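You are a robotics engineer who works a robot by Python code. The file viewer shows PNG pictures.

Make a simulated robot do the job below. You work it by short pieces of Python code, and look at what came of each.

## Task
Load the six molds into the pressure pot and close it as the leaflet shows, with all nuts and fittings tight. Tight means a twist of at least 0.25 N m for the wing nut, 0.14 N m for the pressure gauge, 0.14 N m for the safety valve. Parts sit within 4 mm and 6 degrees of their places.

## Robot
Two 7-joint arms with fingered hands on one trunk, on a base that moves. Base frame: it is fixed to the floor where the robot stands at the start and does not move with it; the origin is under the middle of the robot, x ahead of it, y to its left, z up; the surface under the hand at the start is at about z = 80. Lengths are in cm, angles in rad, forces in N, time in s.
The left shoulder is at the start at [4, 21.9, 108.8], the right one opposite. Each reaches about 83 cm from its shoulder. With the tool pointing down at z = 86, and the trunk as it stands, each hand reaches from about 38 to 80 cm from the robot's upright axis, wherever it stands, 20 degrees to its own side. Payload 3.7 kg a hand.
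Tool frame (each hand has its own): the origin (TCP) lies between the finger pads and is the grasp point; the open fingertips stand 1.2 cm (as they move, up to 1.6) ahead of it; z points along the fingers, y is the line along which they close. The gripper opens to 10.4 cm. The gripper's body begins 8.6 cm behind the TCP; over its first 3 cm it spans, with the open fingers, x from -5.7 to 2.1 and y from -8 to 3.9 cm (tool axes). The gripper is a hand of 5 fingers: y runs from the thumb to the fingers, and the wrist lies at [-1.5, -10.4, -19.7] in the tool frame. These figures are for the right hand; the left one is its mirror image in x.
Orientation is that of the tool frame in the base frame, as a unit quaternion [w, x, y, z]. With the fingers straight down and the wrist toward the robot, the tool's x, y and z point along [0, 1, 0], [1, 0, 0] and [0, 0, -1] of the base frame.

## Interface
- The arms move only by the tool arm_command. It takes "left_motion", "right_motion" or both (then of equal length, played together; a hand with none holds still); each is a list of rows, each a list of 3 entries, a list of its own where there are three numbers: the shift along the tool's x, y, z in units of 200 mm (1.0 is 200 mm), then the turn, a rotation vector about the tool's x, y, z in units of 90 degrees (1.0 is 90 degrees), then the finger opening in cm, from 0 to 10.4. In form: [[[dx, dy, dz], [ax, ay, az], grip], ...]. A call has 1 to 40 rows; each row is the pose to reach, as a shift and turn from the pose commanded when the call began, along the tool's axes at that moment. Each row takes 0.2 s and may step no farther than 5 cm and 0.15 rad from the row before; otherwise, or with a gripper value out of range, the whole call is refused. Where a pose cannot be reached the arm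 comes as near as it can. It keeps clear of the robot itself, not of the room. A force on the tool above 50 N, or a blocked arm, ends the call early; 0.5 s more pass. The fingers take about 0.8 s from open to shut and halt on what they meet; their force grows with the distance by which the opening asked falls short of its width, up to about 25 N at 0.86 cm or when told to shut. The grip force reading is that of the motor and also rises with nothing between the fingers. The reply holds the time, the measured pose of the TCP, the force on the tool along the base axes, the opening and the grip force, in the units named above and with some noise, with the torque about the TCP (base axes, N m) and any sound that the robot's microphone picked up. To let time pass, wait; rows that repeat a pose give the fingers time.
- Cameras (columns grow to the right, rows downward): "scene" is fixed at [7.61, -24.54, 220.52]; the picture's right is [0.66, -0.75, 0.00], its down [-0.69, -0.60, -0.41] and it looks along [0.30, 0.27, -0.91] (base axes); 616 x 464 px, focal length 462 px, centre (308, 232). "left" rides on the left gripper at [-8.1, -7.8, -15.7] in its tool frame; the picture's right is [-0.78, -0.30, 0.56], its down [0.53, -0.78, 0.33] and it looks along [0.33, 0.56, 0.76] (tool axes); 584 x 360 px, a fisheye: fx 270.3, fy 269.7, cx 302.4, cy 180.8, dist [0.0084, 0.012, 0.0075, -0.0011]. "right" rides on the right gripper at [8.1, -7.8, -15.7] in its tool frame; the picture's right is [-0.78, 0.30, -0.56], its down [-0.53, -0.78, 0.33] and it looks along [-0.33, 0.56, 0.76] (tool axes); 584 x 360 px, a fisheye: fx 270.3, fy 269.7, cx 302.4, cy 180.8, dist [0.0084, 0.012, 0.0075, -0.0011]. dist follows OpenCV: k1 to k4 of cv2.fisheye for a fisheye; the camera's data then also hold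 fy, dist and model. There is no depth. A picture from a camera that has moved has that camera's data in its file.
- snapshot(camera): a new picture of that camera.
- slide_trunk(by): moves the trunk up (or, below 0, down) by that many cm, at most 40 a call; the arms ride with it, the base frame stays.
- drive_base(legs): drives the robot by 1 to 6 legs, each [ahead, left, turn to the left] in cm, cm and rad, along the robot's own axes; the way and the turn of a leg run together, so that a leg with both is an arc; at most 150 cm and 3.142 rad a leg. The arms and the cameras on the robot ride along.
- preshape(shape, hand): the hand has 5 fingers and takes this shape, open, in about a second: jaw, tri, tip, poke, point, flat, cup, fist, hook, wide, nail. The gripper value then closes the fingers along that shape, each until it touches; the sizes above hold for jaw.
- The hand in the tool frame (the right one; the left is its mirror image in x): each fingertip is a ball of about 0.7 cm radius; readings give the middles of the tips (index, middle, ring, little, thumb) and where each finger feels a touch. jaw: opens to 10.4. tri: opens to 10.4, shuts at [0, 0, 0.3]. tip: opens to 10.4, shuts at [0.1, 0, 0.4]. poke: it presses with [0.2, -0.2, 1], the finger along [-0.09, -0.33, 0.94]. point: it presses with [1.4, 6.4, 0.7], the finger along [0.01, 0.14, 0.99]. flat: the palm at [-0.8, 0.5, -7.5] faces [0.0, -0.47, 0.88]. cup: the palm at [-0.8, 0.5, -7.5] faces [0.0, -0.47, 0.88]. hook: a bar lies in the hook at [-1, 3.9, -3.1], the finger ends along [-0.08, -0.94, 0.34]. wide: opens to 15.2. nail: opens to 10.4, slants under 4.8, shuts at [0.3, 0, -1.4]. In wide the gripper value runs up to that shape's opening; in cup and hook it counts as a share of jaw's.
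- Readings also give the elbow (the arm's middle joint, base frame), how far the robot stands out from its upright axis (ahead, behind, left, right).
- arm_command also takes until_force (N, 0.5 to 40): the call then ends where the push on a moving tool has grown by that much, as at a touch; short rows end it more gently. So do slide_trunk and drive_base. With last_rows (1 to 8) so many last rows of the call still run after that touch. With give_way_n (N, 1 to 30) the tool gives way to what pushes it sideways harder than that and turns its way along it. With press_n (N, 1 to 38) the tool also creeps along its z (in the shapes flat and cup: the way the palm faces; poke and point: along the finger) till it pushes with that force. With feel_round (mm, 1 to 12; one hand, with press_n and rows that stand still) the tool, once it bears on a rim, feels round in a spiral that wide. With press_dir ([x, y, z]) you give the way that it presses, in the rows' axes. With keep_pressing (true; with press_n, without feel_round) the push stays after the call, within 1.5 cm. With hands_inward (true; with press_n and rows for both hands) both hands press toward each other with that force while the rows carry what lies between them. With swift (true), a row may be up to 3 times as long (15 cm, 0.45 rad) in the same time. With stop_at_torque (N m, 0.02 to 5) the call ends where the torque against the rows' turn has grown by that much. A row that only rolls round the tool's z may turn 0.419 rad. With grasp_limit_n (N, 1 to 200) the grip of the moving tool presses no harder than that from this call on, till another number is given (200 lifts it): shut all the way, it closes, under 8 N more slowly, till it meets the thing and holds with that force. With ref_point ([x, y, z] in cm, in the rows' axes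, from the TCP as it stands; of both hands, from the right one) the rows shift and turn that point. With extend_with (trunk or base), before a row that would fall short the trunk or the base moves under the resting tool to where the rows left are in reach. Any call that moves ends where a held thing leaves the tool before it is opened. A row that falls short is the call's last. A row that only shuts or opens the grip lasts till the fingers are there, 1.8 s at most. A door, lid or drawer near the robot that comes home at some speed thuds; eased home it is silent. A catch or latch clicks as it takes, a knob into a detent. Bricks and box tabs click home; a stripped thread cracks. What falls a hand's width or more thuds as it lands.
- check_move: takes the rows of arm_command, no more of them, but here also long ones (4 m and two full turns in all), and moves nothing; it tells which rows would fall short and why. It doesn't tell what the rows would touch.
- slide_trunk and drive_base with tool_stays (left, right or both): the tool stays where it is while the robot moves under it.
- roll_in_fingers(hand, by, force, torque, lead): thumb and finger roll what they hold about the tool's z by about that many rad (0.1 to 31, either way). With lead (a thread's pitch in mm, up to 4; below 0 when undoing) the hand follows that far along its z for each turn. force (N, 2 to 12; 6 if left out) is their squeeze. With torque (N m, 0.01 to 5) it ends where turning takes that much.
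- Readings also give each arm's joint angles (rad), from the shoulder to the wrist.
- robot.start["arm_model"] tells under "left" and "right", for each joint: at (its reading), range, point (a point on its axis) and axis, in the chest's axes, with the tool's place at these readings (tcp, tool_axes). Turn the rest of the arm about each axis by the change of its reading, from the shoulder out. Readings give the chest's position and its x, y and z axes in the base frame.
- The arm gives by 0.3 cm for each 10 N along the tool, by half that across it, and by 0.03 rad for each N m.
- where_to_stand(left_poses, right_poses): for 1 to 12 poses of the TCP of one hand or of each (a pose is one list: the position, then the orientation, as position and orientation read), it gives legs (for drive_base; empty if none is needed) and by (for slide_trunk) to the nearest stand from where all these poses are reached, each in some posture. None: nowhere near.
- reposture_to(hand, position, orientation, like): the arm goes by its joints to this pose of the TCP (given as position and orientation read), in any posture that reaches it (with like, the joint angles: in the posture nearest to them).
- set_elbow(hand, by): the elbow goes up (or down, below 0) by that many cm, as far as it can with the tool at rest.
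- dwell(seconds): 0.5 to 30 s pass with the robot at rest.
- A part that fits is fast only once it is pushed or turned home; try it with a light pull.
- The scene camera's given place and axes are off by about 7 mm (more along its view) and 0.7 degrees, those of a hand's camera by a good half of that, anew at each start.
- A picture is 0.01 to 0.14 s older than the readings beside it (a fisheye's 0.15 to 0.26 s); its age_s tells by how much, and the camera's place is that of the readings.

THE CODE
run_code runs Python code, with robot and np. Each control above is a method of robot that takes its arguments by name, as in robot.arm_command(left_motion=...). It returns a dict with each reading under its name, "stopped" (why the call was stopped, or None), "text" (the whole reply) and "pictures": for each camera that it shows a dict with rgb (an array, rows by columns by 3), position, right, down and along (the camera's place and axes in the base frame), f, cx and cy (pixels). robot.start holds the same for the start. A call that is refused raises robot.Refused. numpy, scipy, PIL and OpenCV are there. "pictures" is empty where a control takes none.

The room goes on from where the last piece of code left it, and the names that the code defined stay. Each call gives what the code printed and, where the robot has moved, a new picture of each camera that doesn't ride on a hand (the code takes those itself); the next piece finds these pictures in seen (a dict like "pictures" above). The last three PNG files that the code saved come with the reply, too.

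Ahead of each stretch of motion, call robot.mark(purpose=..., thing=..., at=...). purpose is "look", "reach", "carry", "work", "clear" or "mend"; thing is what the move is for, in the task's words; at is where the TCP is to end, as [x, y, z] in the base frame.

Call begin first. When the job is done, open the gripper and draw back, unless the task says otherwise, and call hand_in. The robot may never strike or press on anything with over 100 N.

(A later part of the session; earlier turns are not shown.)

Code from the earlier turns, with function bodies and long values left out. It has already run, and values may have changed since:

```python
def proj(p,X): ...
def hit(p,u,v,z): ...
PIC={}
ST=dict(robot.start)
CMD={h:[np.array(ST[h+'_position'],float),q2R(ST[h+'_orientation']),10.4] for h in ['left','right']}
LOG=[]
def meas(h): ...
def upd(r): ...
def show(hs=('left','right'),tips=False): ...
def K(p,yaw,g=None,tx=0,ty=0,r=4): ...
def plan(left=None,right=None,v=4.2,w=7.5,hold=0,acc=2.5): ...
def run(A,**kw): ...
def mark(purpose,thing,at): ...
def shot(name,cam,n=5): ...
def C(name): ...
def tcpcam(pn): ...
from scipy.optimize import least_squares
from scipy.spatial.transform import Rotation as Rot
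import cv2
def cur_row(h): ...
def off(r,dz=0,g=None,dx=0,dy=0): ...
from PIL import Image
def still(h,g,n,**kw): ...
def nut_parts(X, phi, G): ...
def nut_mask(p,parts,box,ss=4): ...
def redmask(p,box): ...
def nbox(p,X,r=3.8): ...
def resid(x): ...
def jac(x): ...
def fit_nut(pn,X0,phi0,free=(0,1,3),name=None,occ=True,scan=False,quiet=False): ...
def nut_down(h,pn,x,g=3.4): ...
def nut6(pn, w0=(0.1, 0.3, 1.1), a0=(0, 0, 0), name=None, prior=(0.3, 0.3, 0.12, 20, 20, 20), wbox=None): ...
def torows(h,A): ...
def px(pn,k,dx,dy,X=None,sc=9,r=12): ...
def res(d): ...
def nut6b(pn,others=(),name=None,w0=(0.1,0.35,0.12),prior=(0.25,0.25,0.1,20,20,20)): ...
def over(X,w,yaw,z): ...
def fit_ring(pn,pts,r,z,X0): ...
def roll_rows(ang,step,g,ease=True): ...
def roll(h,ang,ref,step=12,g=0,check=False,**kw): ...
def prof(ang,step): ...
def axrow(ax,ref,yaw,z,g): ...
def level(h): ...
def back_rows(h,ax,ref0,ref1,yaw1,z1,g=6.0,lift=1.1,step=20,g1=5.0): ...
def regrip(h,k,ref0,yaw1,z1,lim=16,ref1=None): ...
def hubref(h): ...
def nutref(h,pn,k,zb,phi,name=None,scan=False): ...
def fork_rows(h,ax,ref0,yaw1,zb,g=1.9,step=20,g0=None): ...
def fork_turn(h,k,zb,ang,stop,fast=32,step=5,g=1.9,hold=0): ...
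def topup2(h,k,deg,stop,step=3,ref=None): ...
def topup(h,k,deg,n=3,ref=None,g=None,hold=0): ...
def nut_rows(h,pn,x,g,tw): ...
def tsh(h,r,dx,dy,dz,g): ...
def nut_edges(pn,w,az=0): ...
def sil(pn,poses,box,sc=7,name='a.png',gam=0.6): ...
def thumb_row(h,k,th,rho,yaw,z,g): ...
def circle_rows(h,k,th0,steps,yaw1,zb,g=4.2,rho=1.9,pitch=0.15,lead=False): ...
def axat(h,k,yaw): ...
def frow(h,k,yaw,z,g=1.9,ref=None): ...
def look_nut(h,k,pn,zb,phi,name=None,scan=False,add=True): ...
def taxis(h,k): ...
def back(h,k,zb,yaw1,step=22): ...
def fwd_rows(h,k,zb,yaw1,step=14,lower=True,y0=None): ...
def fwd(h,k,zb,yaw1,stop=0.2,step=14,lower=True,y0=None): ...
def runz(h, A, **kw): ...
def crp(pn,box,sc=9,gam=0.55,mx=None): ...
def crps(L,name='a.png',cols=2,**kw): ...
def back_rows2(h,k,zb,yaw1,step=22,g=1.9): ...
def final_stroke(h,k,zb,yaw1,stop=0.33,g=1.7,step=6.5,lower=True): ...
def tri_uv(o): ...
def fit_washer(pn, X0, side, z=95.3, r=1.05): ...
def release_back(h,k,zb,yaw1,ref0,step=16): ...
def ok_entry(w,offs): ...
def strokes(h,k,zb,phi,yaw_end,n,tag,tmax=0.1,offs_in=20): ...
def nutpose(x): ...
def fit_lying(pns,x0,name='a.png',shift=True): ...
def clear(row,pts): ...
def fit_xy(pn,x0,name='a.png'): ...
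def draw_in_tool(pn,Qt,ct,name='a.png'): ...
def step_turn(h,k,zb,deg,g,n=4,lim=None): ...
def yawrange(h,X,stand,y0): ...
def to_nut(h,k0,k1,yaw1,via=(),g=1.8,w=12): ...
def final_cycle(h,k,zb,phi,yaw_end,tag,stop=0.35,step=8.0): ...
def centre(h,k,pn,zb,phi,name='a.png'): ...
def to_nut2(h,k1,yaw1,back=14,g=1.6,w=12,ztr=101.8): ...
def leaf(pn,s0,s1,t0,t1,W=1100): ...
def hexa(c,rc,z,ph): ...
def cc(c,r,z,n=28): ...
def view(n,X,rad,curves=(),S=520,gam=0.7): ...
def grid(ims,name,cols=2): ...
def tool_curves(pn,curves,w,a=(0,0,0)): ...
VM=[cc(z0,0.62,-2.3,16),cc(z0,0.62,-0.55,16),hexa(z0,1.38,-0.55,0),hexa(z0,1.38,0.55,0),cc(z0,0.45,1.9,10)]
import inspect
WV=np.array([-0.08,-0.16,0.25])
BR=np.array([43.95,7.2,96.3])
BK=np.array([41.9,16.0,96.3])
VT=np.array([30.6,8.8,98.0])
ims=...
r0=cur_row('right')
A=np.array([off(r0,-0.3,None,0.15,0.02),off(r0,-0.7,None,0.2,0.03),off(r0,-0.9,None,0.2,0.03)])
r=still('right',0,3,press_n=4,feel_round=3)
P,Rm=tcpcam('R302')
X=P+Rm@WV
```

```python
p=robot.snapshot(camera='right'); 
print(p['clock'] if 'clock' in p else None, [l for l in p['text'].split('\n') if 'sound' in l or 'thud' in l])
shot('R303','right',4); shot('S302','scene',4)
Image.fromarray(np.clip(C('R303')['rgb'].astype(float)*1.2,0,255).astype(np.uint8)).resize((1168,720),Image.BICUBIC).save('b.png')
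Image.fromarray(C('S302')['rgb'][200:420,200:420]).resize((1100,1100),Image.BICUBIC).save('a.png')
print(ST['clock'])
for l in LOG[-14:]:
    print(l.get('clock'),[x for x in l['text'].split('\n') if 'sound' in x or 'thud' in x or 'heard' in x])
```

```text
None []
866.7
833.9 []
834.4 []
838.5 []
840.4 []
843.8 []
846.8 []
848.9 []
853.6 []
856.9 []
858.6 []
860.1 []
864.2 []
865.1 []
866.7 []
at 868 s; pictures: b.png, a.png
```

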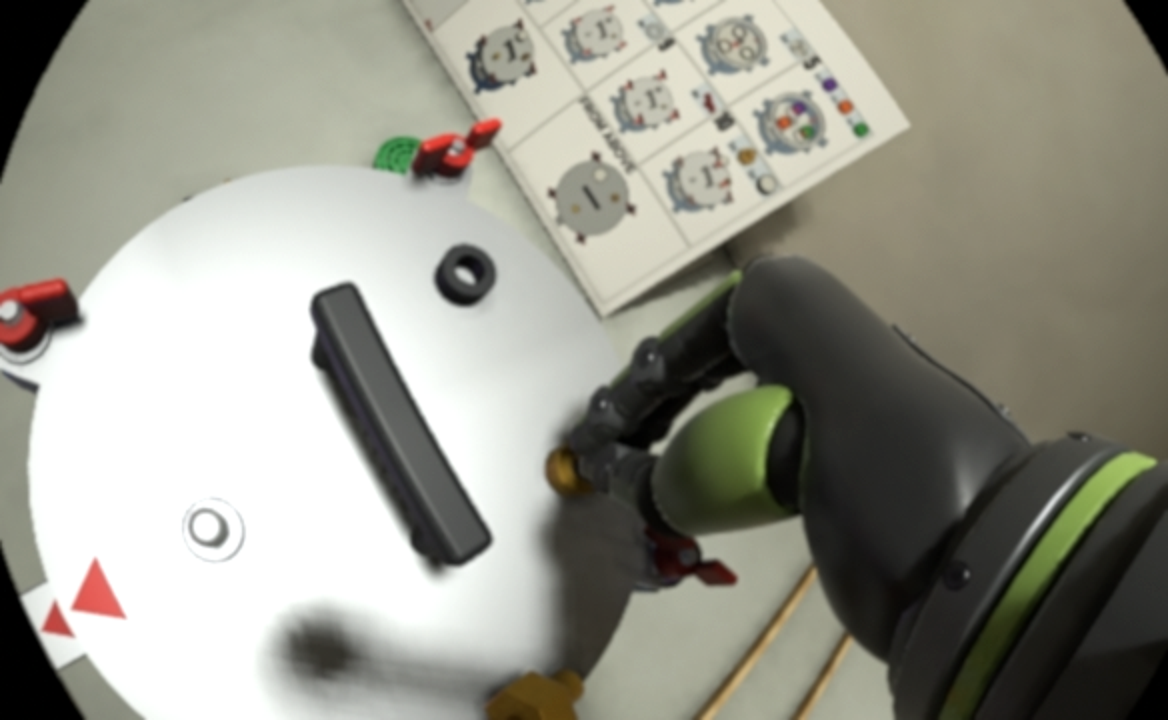

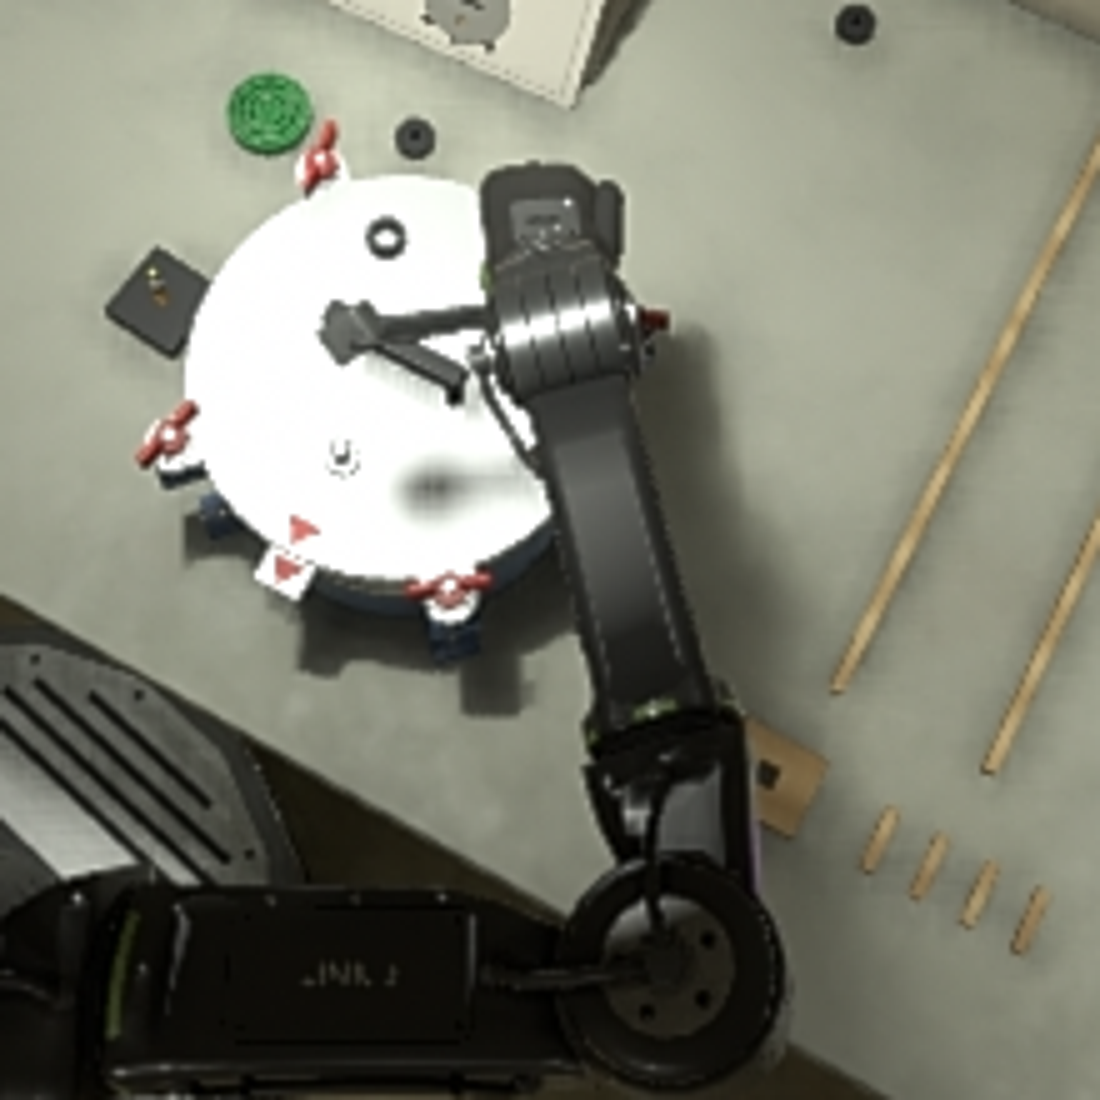

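```python
p=C('R303')
for nm,uv,z in [('hexc',(266,356),96.4),('small end',(285,342),96.3),('left end',(247,355),96.3),('lid edge',(290,335),95.15),('lid edge2',(312,303),95.15),('lid edge3',(16,230),95.15),('lid edge4',(170,82),95.15)]:
    X=hit(p,*uv,z); print(nm,X,np.linalg.norm(X[:2]-[36.5,9.9]))
def crop(n,u0,v0,u1,v1,s=8,gam=0.6):
    im=C(n)['rgb'][v0:v1,u0:u1].astype(float); im=(255*(im/255)**gam).astype(np.uint8)
    return cv2.resize(im,None,fx=s,fy=s,interpolation=cv2.INTER_CUBIC)
shot('R304','right',4)
Image.fromarray(np.vstack([crop('R302',200,270,340,360),crop('R304',200,300,340,360)])).save('a.png')
print(np.abs(C('R303')['rgb'].astype(float)-C('R304')['rgb'])[330:360,240:295].mean())
```

```text
hexc [38.43 -0.77 96.4 ] 10.839931716201603
small end [40.26 -0.59 96.3 ] 11.139915480206723
left end [37.21 -0.05 96.3 ] 9.975688083965851
lid edge [41.41 -0.78 95.15] 11.754340982586733
lid edge2 [44.44  0.71 95.15] 12.144252201419519
lid edge3 [24.88 12.17 95.15] 11.834551516233525
lid edge4 [38.02 22.18 95.15] 12.376118195816424
1.6547474747474749
at 868 s; pictures: a.png
```

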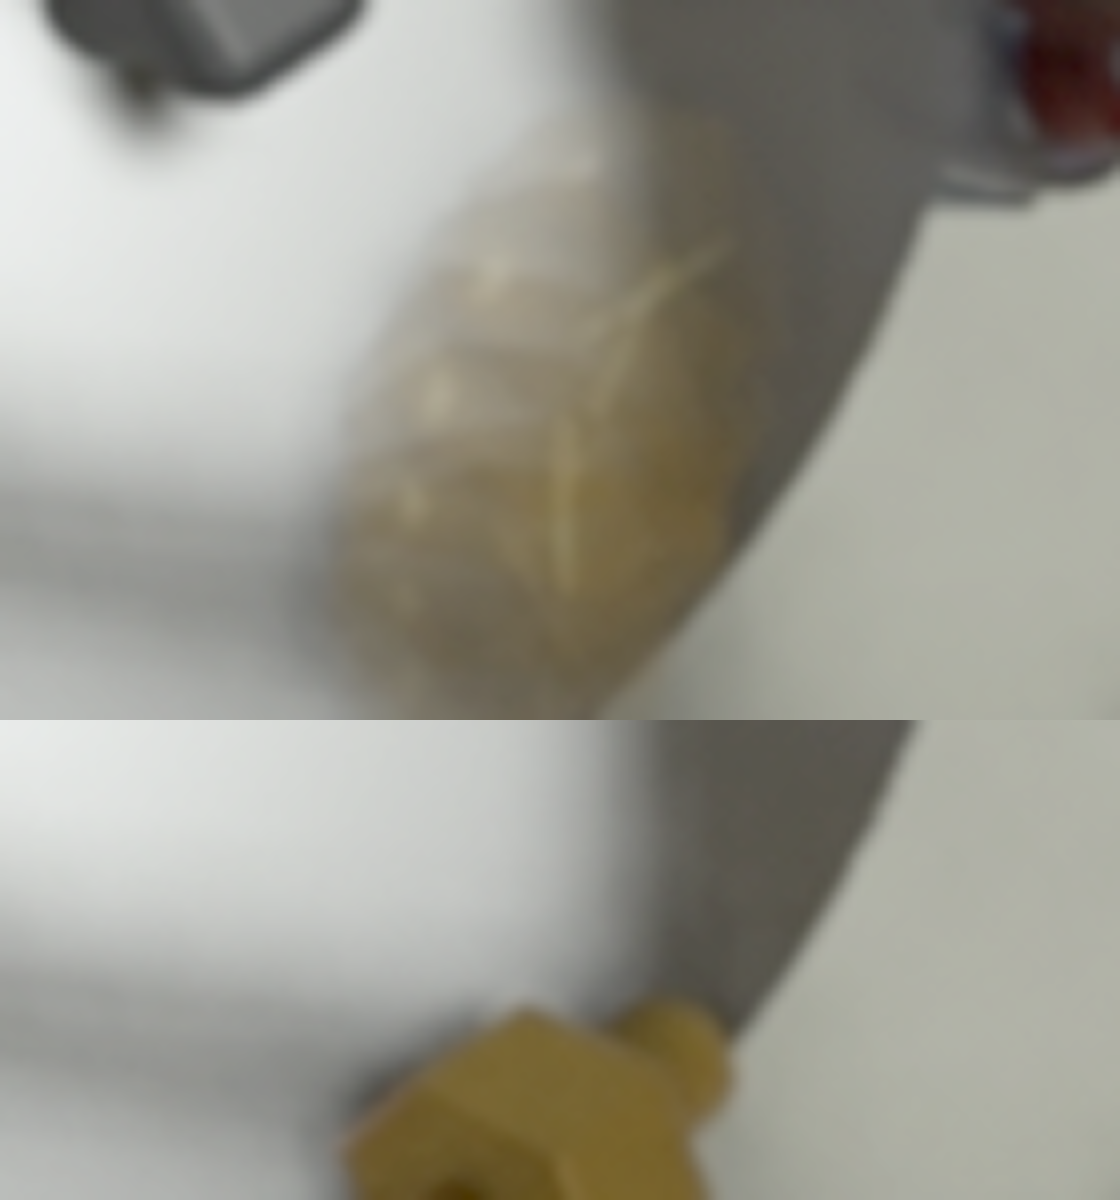

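```python
def px(u,v): return (200+(u+0.5)/8-0.5,300+(v-720+0.5)/8-0.5)
obs={'A':px(428,1085),'B':px(555,1160),'C':px(345,1150),'A2':px(525,1008),'B2':px(668,1075)}
p=C('R304')
for k,uv in obs.items(): print(k,hit(p,*uv,97.55 if k!='C' else 96.35))
print('stem',hit(p,*px(680,1045),96.35), 'cam',p['position'])
for i,l in enumerate(LOG):
    if 'since the first touch' in l['text']:
        print(i,l['clock'],[x for x in l['text'].split('\n') if 'first touch' in x or 'sound' in x or 'stopped' in x or 'felt' in x or 'mean force' in x], l['right_position'],l['left_position'])
```

```text
A [37.52  0.88 97.55]
B [38.26 -0.26 97.55]
C [36.97  0.23 96.35]
A2 [38.56  1.09 97.55]
B2 [39.52 -0.09 97.55]
stem [40.27 -0.42 96.35] cam [ 32.32   7.3  114.23]
150 364.3 ['left_mean force: [0.37, -0.71, 0.42]', 'right_mean force: [0.0, -0.13, 0.86]', 'the right tool went since the first touch: [0.08, -0.17, -1.64]', 'stopped in row 3 (right hand): it sank and bears again, or is held from two sides; the commanded pose is now the measured one'] [47.59, 1.54, 94.51] [43.27, 21.7, 96.14]
151 369.1 ['left_mean force: [0.78, -0.11, 0.89]', 'right_mean force: [0.77, -1.17, 1.04]', 'the left tool went since the first touch: [0.03, -0.07, -1.56]', 'stopped in row 3 (left hand): it sank and bears again, or is held from two sides; the commanded pose is now the measured one'] [47.57, 1.54, 94.52] [43.18, 21.69, 94.59]
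170 416.0 ['left_mean force: [0.15, -0.14, 1.2]', 'right_mean force: [0.08, -0.07, -0.1]', 'the left tool went since the first touch: [0.18, -0.19, -1.71]', 'stopped in row 3 (left hand): it sank and bears again, or is held from two sides; the commanded pose is now the measured one'] [53.89, -12.01, 102.56] [29.35, -0.54, 94.47]
175 428.9 ['left_mean force: [0.06, -0.05, -0.04]', 'right_mean force: [0.42, -0.35, 1.95]', 'the right tool went since the first touch: [0.21, -0.05, -1.14]', 'stopped in row 3 (right hand): it sank and bears again, or is held from two sides; the commanded pose is now the measured one'] [47.34, 1.47, 96.97] [28.85, 16.85, 103.53]
199 559.4 ['left_mean force: [1.44, -0.15, 1.65]', 'right_mean force: [-0.01, -0.03, -0.11]', 'the left tool went since the first touch: [0.18, -0.08, -1.2]', 'stopped in row 3 (left hand): it sank and bears again, or is held from two sides; the commanded pose is now the measured one'] [42.75, -17.21, 100.74] [25.31, 16.57, 96.78]
218 642.2 ['left_mean force: [0.01, 0.06, -0.06]', 'right_mean force: [-0.01, -0.13, 1.64]', 'the right tool went since the first touch: [0.19, -0.19, -1.18]', 'stopped in row 3 (right hand): it sank and bears again, or is held from two sides; the commanded pose is now the measured one'] [28.46, -1.0, 96.88] [31.02, 52.13, 100.66]
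248 726.1 ['left_mean force: [-0.64, -0.52, 1.39]', 'right_mean force: [0.06, 0.05, 0.01]', 'the left tool went since the first touch: [-0.21, -0.23, -1.13]', 'stopped in row 3 (left hand): it sank and bears again, or is held from two sides; the commanded pose is now the measured one'] [38.09, -12.1, 101.99] [42.76, 21.65, 96.87]
293 866.7 ['left_mean force: [0.24, -0.21, 0.11]', 'right_mean force: [-0.58, 0.12, 2.42]', 'the right tool went since the first touch: [-0.04, -0.08, -0.34]', 'stopped in row 3 (right hand): the held thing left the tool; the commanded pose is now the measured one'] [43.97, 7.24, 98.32] [30.63, 57.07, 103.08]
at 868 s; pictures: none, as the robot has not moved
```

```python
print(robot.start['arm_model']['right'])
for nm,keys in {'A':[K((42,4,105),55,4),K((32,-1.5,104),99,4,ty=-55),K((37,-0.8,96.5),99,4,ty=-55)],
                'A45':[K((42,4,105),55,4),K((32,-1.5,104),99,4,ty=-45),K((37,-0.8,96.5),99,4,ty=-45)],
                'B':[K((42,4,105),30,4),K((35,-1.5,104),-81,4,ty=20),K((37,-0.8,96.5),-81,4,ty=20)]}.items():
    A=plan(right=keys,w=12); print(nm,len(A['right']),robot.check_move(right_motion=torows('right',A['right']))['text'][:700])
```

```text
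{'at': [2.05844, 0.28885, -1.2507, 1.70676, -1.68965, 1.86035, -1.76505], 'range': [[-1.15192, 2.96706], [-0.40143, 2.56563], [-2.56563, 2.56563], [0.03491, 2.51327], [-2.86234, 2.86234], [-2.00713, 2.00713], [-3.00197, 3.00197]], 'point': [[3.85, -15.24, 0.04], [3.85, -22.09, 0.03], [11.9, -24.81, 4.31], [30.87, -29.33, 15.11], [32.34, -20.84, 19.31], [31.85, -2.14, 26.11], [35.17, -2.13, 21.72]], 'axis': [[0.0, -1.0, -0.0016], [0.4697, 0.0014, -0.8828], [0.8463, -0.2855, 0.4498], [-0.525, -0.3029, 0.7954], [-0.0247, 0.9395, 0.3415], [-0.7825, 0.1945, -0.5915], [0.6033, 0.0018, -0.7975]], 'slides': [False, False, False, False, False, False, False], 'tcp': [42.33, -0.59, 6.41], 'tool_axes': [[0.0001, 1.0, 0.0023], [1.0, -0.0001, 0.0018], [0.0018, 0.0023, -1.0]]}
A 12 right hand would fall short: row 2, 3, 4, 5, 6, 7, 8, 9, 10, 11, 12 (row 2: joint 7 at its end (1 is at the shoulder); short by 1.5 cm and 0.035 rad; another posture of the arm reaches the last pose; with extend_with the robot looks for a place from which the rows are in reach)
right fingertips at the last pose, as now bent (base frame): [[36.9, -0.6, 95.7], [37.7, -0.5, 97.0], [33.4, -2.0, 102.3], [33.5, -2.1, 103.5], [37.3, -1.2, 96.4]]
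A45 12 right hand would fall short: row 2, 3, 4, 5, 6, 7, 8, 9, 10, 11, 12 (row 2: joint 7 at its end (1 is at the shoulder); short by 1.5 cm and 0.035 rad; another posture of the arm reaches the last pose; with extend_with the robot looks for a place from which the rows are in reach)
right fingertips at the last pose, as now bent (base frame): [[36.7, -0.6, 95.7], [37.8, -0.5, 96.9], [34.4, -1.8, 102.9], [34.8, -1.9, 104.1], [37.2, -1.2, 96.4]]
B 16 every row is in reach
right fingertips at the last pose, as now bent (base frame): [[37.9, -0.8, 96.5], [36.4, -1.1, 96.0], [32.5, -0.9, 101.7], [31.2, -1.0, 101.9], [37.0, -0.4, 96.4]]
at 868 s; pictures: scene
```

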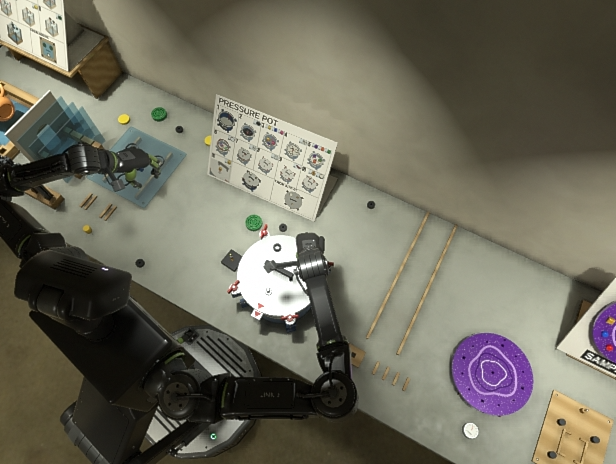

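```python
def cm(A,n=40):
    idx=np.unique(np.linspace(0,len(next(iter(A.values())))-1,min(n,len(next(iter(A.values()))))).round().astype(int))
    return robot.check_move(**{h+'_motion':torows(h,a[idx]) for h,a in A.items()})['text']
A=plan(right=[K((42,4,105),20,4),K((38,-1,106),-200,4),K((32,-1.5,104),-261,4,ty=-50),K((37,-0.8,96.5),-261,4,ty=-50)],w=12); print(len(A['right']),cm(A)[:500])
for yawf in (-120,-90,-45,0,30):
  A=plan(left=[K((30,25,107),-50,4,ty=25),K((32,-1.5,104),-81,4,ty=50),K((37,-0.8,96.5),-81,4,ty=50),K((37,-0.8,104),-81,4,ty=30),K((44,7,103),yawf,4,ty=-40),K((44,7,99),yawf,4,ty=-40)],
         right=[K((48,-2,106),30,4),K((52,-22,106),10,4),K((52,-22,106),10,4),K((52,-22,106),10,4),K((52,-22,106),10,4)],w=12); print(yawf,len(A['left']),cm(A)[:600])
```

```text
32 every row is in reach
right fingertips at the last pose, as now bent (base frame): [[36.8, -0.6, 95.7], [37.7, -0.5, 97.0], [33.9, -1.9, 102.6], [34.1, -2.0, 103.8], [37.3, -1.2, 96.4]]
-120 28 left hand would fall short: row 24, 25, 26, 27, 28 (row 24: joint 2 at its end (1 is at the shoulder); short by 0.9 cm and 0.122 rad; no clear posture reaches the last pose from here; it does with the base 14.1 cm ahead and -14.1 to the left; with extend_with the robot looks for a place from which the rows are in reach)
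right hand would fall short: row 10, 11, 12, 13, 14, 15, 16, 17, 18, 19, 20, 21, 22, 23, 24, 25, 26, 27, 28 (row 10: joint 7 at its end (1 is at the shoulder); short by 2.4 cm and 0.035 rad; another posture of the arm reaches the last pose; with extend_with the robot looks for 
-90 27 left hand would fall short: row 25, 26, 27 (row 25: joint 2 at its end (1 is at the shoulder); short by 2.1 cm and 0.227 rad; no clear posture reaches the last pose from here; it does with the base 10.0 cm ahead and 0.0 to the left; it does with the tool turned by [-0.279, -0.367, 0.244] rad about the base axes; with extend_with the robot looks for a place from which the rows are in reach)
right hand would fall short: row 10, 11, 12, 13, 14, 15, 16, 17, 18, 19, 20, 21, 22, 23, 24, 25, 26, 27 (row 10: joint 7 at its end (1 is at the shoulder); short by 2.4 cm and 0.035 rad; another posture of t
-45 27 right hand would fall short: row 10, 11, 12, 13, 14, 15, 16, 17, 18, 19, 20, 21, 22, 23, 24, 25, 26, 27 (row 10: joint 7 at its end (1 is at the shoulder); short by 2.4 cm and 0.035 rad; another posture of the arm reaches the last pose; with extend_with the robot looks for a place from which the rows are in reach)
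left fingertips at the last pose, as now bent (base frame): [[45.2, 4.4, 99.1], [46.1, 5.4, 98.0], [47.3, 11.3, 101.6], [48.1, 12.3, 101.3], [41.8, 8.8, 98.6]]
right fingertips at the last pose, as now bent (base frame): [[52.1, -21.2, 105.6], [52.4, -22.7, 105.7], [51.9, -24.6, 112.
0 30 right hand would fall short: row 10, 11, 12, 13, 14, 15, 16, 17, 18, 19, 20, 21, 22, 23, 24, 25, 26, 27, 28, 29, 30 (row 10: joint 7 at its end (1 is at the shoulder); short by 2.4 cm and 0.035 rad; another posture of the arm reaches the last pose; with extend_with the robot looks for a place from which the rows are in reach)
left fingertips at the last pose, as now bent (base frame): [[46.6, 6.1, 99.1], [46.6, 7.4, 98.0], [43.2, 12.5, 101.6], [43.0, 13.7, 101.3], [41.1, 6.8, 98.6]]
right fingertips at the last pose, as now bent (base frame): [[52.1, -21.2, 105.6], [52.4, -22.7, 105.7], [51.9,
30 32 right hand would fall short: row 10, 11, 12, 13, 14, 15, 16, 17, 18, 19, 20, 21, 22, 23, 24, 25, 26, 27, 28, 29, 30, 31, 32 (row 10: joint 7 at its end (1 is at the shoulder); short by 2.4 cm and 0.035 rad; another posture of the arm reaches the last pose; with extend_with the robot looks for a place from which the rows are in reach)
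left fingertips at the last pose, as now bent (base frame): [[46.7, 7.6, 99.1], [46.1, 8.7, 98.0], [40.6, 11.4, 101.6], [39.8, 12.3, 101.3], [41.6, 5.4, 98.6]]
right fingertips at the last pose, as now bent (base frame): [[52.1, -21.2, 105.6], [52.4, -22.7, 105.7]
at 868 s; pictures: scene
```

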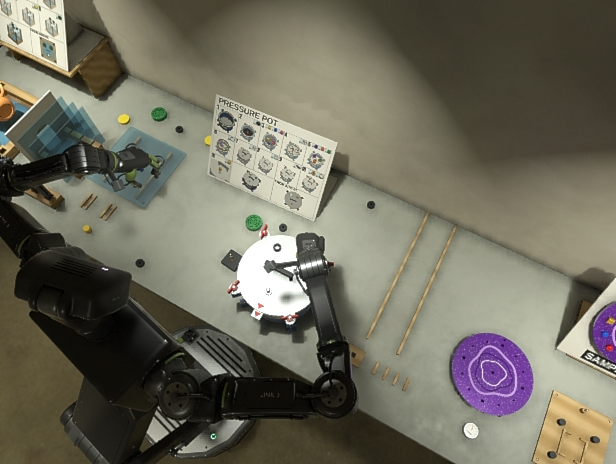

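```python
mark('mend','safety valve',[41,-3,103.5])
A=plan(right=[K((44,7,102.5),35,2,r=3),K((41.5,-3,103.5),-60,6)],w=12,hold=1)
print(len(A['right']),cm(A)[:100])
r=run(A,swift=True); 
upd(robot.preshape(shape='tip',hand='right')); CMD['right'][2]=10.4
show('right',True)
shot('R305','right',6); shot('S303','scene',3)
X=np.array([38.5,0,96.3])
grid([view('R305',X,4,S=600),view('R305',BR,2.5,S=600)],'a.png'); Image.fromarray(C('R305')['rgb']).resize((1168,720),Image.BICUBIC).save('b.png')
```

```text
13 every row is in reach
right fingertips at the last pose, as now bent (base frame): [[42.3, -2.8, 103
t 872.1 stopped: None | base [-5.29, 22.22, 0.003] chest z 115.89
right p [ 41.7   -3.05 103.64] ypt [-60.1   0.1  -0.2] cmd-p [-0.2   0.05 -0.14] F [0.5, 0.3, -0.5] T [0.03, 0.03, 0.01] w 10.37 gf 0.0 q [ 2.05  0.78 -1.91  1.96 -1.8   1.81 -1.02] elb [20.36, -20.09, 126.12]
  tips [[0.07, 5.78, 0.16], [-0.82, -0.43, -4.65], [-2.45, -0.75, -5.56], [-3.57, -0.85, -6.26], [0.0, -5.88, 0.2]]
at 872 s; pictures: scene, a.png, b.png
```

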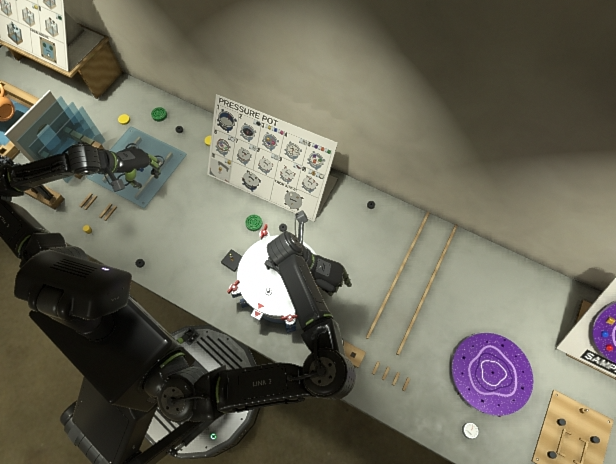

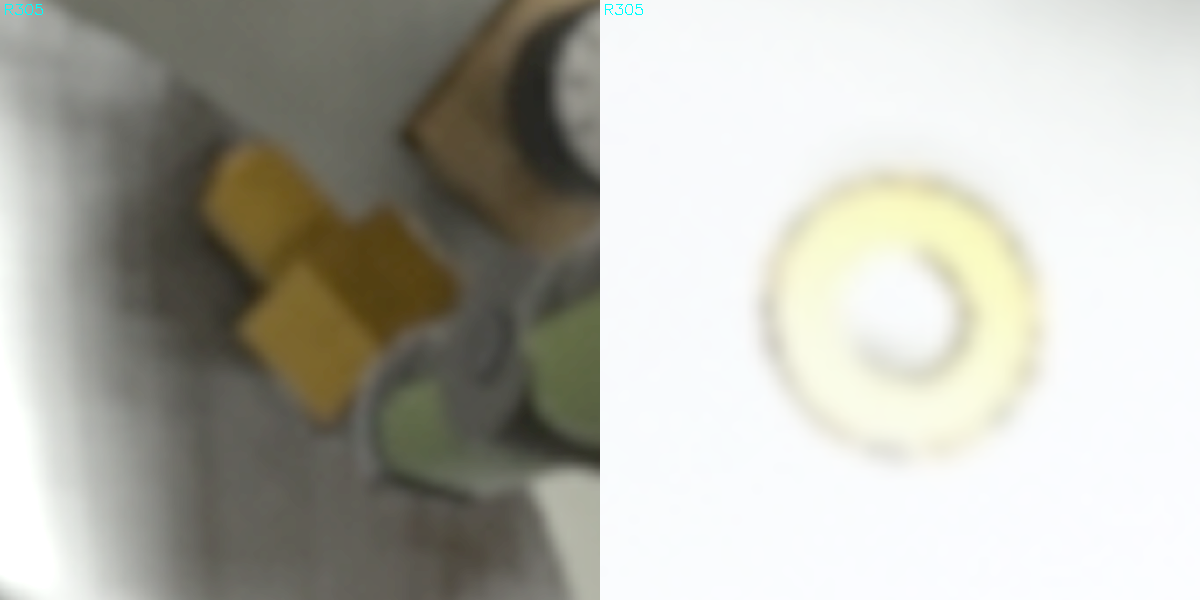

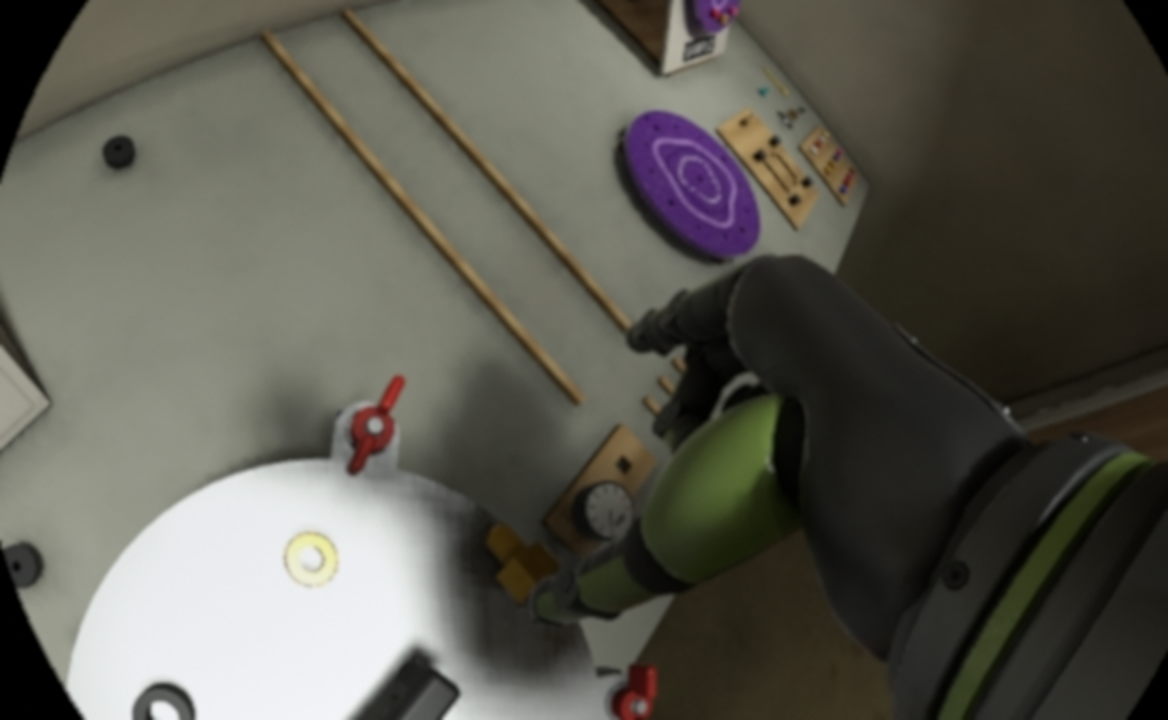

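```python
def vuv(n,X,rad,S,x,y):
    p=C(n); u,v=proj(p,X); r=rad/np.linalg.norm(X-p['position'])*p['f']
    return (u-r+2*r*x/(S-1), v-r+2*r*y/(S-1))
X=np.array([38.5,0,96.3])
o5={k:vuv('R305',X,4,600,*v) for k,v in dict(a=(240,328),b=(305,255),c=(385,205),a2=(322,428),b2=(382,348),c2=(462,298),t1=(203,205),t2=(272,145)).items()}
for k,uv in o5.items(): print(k,hit(C('R305'),*uv,{'a':96.35,'a2':96.35,'t1':96.35,'t2':96.35}.get(k,97.55)))
print(C('R305')['position'])
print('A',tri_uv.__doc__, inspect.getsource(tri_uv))
ims=[view('R305',X+[0.5,-0.3,0],3,S=600,gam=0.6),view('R304',X+[0.5,0,0],3,S=600,gam=0.6)]
grid(ims,'a.png')
# earlier views of the valve in its block
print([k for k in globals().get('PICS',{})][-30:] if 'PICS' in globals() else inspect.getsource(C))
```

```text
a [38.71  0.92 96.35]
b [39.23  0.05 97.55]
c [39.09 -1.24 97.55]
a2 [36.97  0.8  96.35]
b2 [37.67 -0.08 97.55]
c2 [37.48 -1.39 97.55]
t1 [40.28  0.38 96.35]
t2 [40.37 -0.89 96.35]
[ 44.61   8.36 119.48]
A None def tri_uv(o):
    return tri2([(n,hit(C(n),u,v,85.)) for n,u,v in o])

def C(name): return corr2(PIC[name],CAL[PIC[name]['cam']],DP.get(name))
at 872 s; pictures: a.png
```

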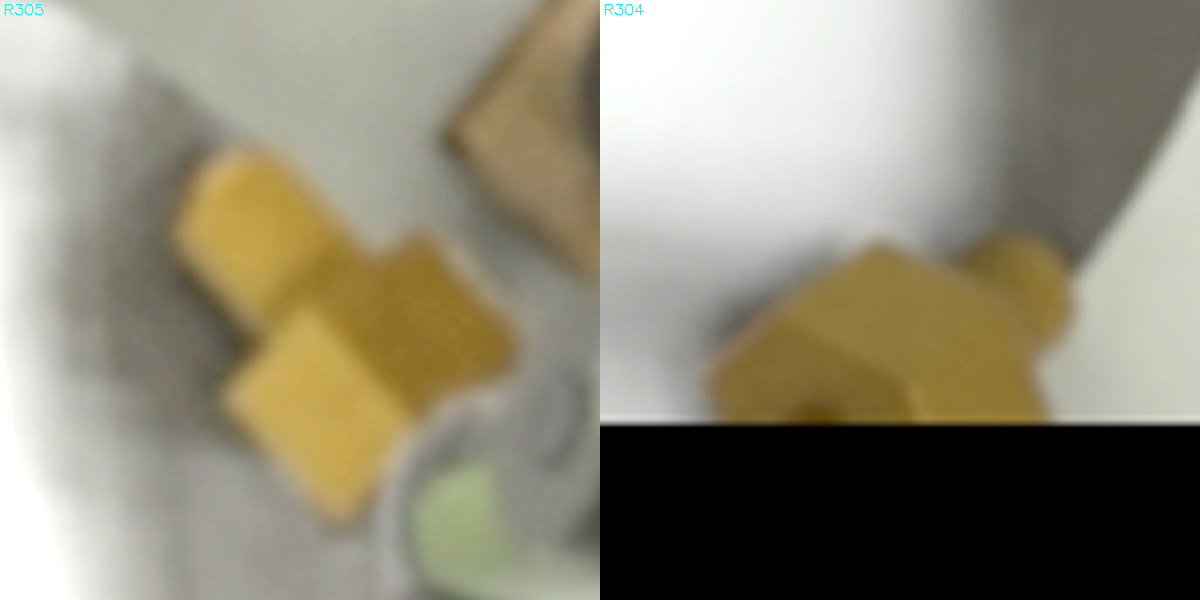

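```python
X1=X+[0.5,-0.3,0]; X2=X+[0.5,0,0]
O=[('R305',vuv('R305',X1,3,600,*v),k) for k,v in dict(a=(220,400),b=(308,303),c=(422,226),a2=(340,537),b2=(415,420),c2=(527,350)).items()]
O+=[('R304',vuv('R304',X2,3,600,*v),k) for k,v in dict(a=(280,238),a2=(185,315),d2=(103,380),b2=(315,385),b=(432,338)).items()]
def vframe(yaw,pit,rol): return Rot.from_euler('ZYX',[yaw,pit,rol],degrees=True).as_matrix()   # x: toward the top end
def vpt(k,q):
    ang={'a':0,'b':60,'c':120,'d':-60}[k[0]]; s=-1 if k.endswith('2') else 1
    return q[:3]+vframe(*q[3:6])@[s*q[6]/2,q[7]*np.cos(np.radians(ang)),q[7]*np.sin(np.radians(ang))]
def res(q):
    out=[]
    for n,uv,k in O: out+=list(proj(C(n),vpt(k,q)+(np.r_[q[8:10],0] if n=='R304' else 0))-np.array(uv))
    return np.r_[out,q[8:10]/0.15,(q[2]-96.45)/0.1]
so=least_squares(res,[38.3,-0.4,96.4,4,15,0,1.4,1.39,0,0]); q=so.x; print(q.round(2),np.round(so.fun,1))
def vcurves(q,Lt=1.75,rt=0.62,Ls=1.3,rs=0.42):
    Rv=vframe(*q[3:6]); h=q[6]/2; S_=np.array([[0,0,1],[1,0,0],[0,1,0]])
    cs=[hexa((0,0),q[7],h,0),hexa((0,0),q[7],-h,0),cc((0,0),rt,h,16),cc((0,0),rt,h+Lt,16),cc((0,0),rs,-h,12),cc((0,0),rs,-h-Ls,12)]
    return [q[:3]+(c@S_.T)@Rv.T for c in cs]
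grid([view('R305',X1,3,vcurves(q),S=600,gam=0.6),view('R304',X2,3,[c+np.r_[q[8:10],0] for c in vcurves(q)],S=600,gam=0.6)],'a.png')
print([k for k in PIC][-25:])
```

```text
[37.86 -0.51 96.56 -4.32 26.38  3.75  1.59  1.49  0.36 -0.34] [ 0.4 -0.5  0.  -0.2  0.3 -0.1 -1.3 -1.8  0.2  0.9  0.6 -0.3  0.5  0.9 -0.3  0.  -0.8 -0.6  0.9  1.7 -2.  -2.6  2.4 -2.3  1.1]
['R170', 'R171a', 'R171b', 'R172', 'R173', 'R174', 'R175', 'R176', 'R177', 'R178', 'R179', 'R180', 'R181', 'S181', 'R300', 'S300', 'R301', 'R302', 'S301', 'L301', 'R303', 'S302', 'R304', 'R305', 'S303']
at 872 s; pictures: a.png
```

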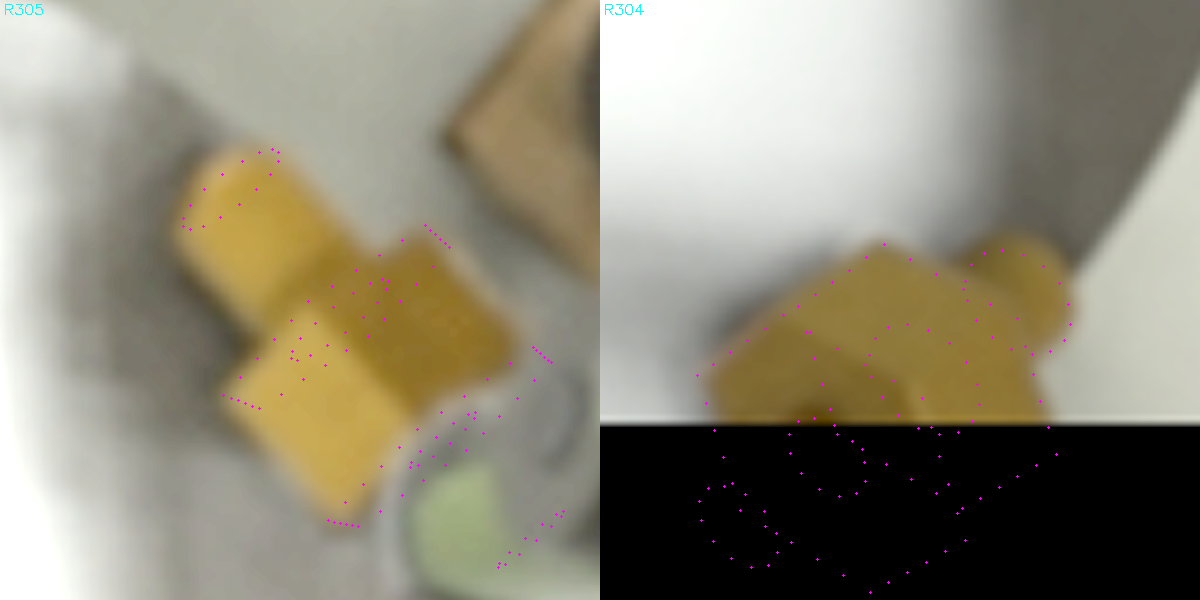

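```python
for ty in (-20,-30,-40,-50,-60):
    A=plan(right=[K((43,-1,102),-94,3,ty=ty),K((39.5,-0.6,96.2),-94,3,ty=ty)],w=12); print(ty,cm(A)[:330].replace('\n',' | '))
for yw in (-150,-120,-90,-60,-30,0,30):
  out=[]
  for ty in (30,45,60,70):
    A=plan(right=[K((44,7,104),yw,3,ty=ty),K((44,7,99),yw,3,ty=ty)],w=12); out.append((ty,'ok' if 'every row' in cm(A) else 'no'))
  print(yw,out)
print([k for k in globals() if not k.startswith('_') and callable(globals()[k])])
```

```text
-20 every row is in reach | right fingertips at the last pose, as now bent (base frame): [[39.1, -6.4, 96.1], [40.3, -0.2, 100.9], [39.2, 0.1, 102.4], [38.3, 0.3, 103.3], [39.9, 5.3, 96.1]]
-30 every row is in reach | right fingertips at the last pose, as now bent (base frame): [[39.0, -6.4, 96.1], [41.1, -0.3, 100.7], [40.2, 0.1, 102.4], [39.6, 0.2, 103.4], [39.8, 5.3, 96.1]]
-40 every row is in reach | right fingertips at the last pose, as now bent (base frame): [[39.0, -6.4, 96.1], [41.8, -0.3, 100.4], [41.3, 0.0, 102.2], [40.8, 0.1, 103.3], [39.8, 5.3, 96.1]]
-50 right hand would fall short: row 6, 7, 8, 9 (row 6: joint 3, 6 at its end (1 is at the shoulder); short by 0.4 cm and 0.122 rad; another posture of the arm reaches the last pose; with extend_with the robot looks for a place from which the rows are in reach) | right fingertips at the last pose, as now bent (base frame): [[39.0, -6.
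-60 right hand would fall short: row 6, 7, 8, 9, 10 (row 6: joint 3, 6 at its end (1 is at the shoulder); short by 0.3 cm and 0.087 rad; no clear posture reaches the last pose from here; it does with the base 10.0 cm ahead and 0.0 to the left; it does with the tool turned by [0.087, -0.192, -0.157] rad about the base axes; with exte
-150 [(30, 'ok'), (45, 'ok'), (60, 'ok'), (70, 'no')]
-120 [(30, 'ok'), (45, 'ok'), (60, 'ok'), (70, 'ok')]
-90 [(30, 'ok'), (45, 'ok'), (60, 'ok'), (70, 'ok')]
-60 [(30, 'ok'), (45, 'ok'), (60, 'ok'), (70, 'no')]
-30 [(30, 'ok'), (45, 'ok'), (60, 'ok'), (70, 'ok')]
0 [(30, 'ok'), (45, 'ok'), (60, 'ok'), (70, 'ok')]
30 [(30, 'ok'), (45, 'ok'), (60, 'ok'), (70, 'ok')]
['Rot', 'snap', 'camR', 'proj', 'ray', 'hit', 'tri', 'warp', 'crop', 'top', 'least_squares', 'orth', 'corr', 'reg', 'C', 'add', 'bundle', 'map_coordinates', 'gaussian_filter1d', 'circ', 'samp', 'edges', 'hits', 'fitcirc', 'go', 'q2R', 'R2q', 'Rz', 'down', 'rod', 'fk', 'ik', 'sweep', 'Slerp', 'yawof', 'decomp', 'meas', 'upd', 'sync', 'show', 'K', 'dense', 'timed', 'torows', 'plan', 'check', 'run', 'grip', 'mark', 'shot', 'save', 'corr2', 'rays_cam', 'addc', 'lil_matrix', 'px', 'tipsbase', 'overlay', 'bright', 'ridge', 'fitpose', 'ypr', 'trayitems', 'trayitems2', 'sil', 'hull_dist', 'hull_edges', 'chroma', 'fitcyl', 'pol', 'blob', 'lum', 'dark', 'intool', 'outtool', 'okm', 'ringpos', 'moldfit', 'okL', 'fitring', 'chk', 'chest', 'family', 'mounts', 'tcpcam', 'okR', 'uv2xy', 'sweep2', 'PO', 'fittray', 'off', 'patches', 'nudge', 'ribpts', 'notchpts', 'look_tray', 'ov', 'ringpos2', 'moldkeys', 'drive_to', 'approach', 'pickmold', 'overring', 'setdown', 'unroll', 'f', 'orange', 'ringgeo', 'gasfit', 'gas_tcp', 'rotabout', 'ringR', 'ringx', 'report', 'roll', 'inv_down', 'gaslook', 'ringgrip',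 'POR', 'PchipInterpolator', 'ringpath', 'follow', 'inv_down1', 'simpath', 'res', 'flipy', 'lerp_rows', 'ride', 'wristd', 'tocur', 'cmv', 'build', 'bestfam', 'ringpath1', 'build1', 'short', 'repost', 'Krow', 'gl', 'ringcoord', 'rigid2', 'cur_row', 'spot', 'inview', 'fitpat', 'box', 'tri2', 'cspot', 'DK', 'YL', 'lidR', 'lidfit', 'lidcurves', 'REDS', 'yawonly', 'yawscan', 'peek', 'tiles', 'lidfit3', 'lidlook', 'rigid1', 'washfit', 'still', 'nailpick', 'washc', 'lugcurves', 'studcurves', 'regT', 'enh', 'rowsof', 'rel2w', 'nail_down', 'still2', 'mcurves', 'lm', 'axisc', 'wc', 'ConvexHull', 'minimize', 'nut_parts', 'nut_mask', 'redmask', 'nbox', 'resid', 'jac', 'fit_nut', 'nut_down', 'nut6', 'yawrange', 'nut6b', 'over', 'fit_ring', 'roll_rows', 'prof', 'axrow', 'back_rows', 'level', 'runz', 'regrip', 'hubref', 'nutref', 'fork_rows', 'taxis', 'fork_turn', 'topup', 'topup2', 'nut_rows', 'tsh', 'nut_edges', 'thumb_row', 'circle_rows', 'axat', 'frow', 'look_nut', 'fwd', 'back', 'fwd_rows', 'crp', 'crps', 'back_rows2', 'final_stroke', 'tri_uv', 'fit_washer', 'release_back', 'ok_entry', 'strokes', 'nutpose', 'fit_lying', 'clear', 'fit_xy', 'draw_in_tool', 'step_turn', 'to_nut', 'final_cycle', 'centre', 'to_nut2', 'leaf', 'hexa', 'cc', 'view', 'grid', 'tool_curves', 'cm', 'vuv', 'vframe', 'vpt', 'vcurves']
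at 872 s; pictures: scene
```

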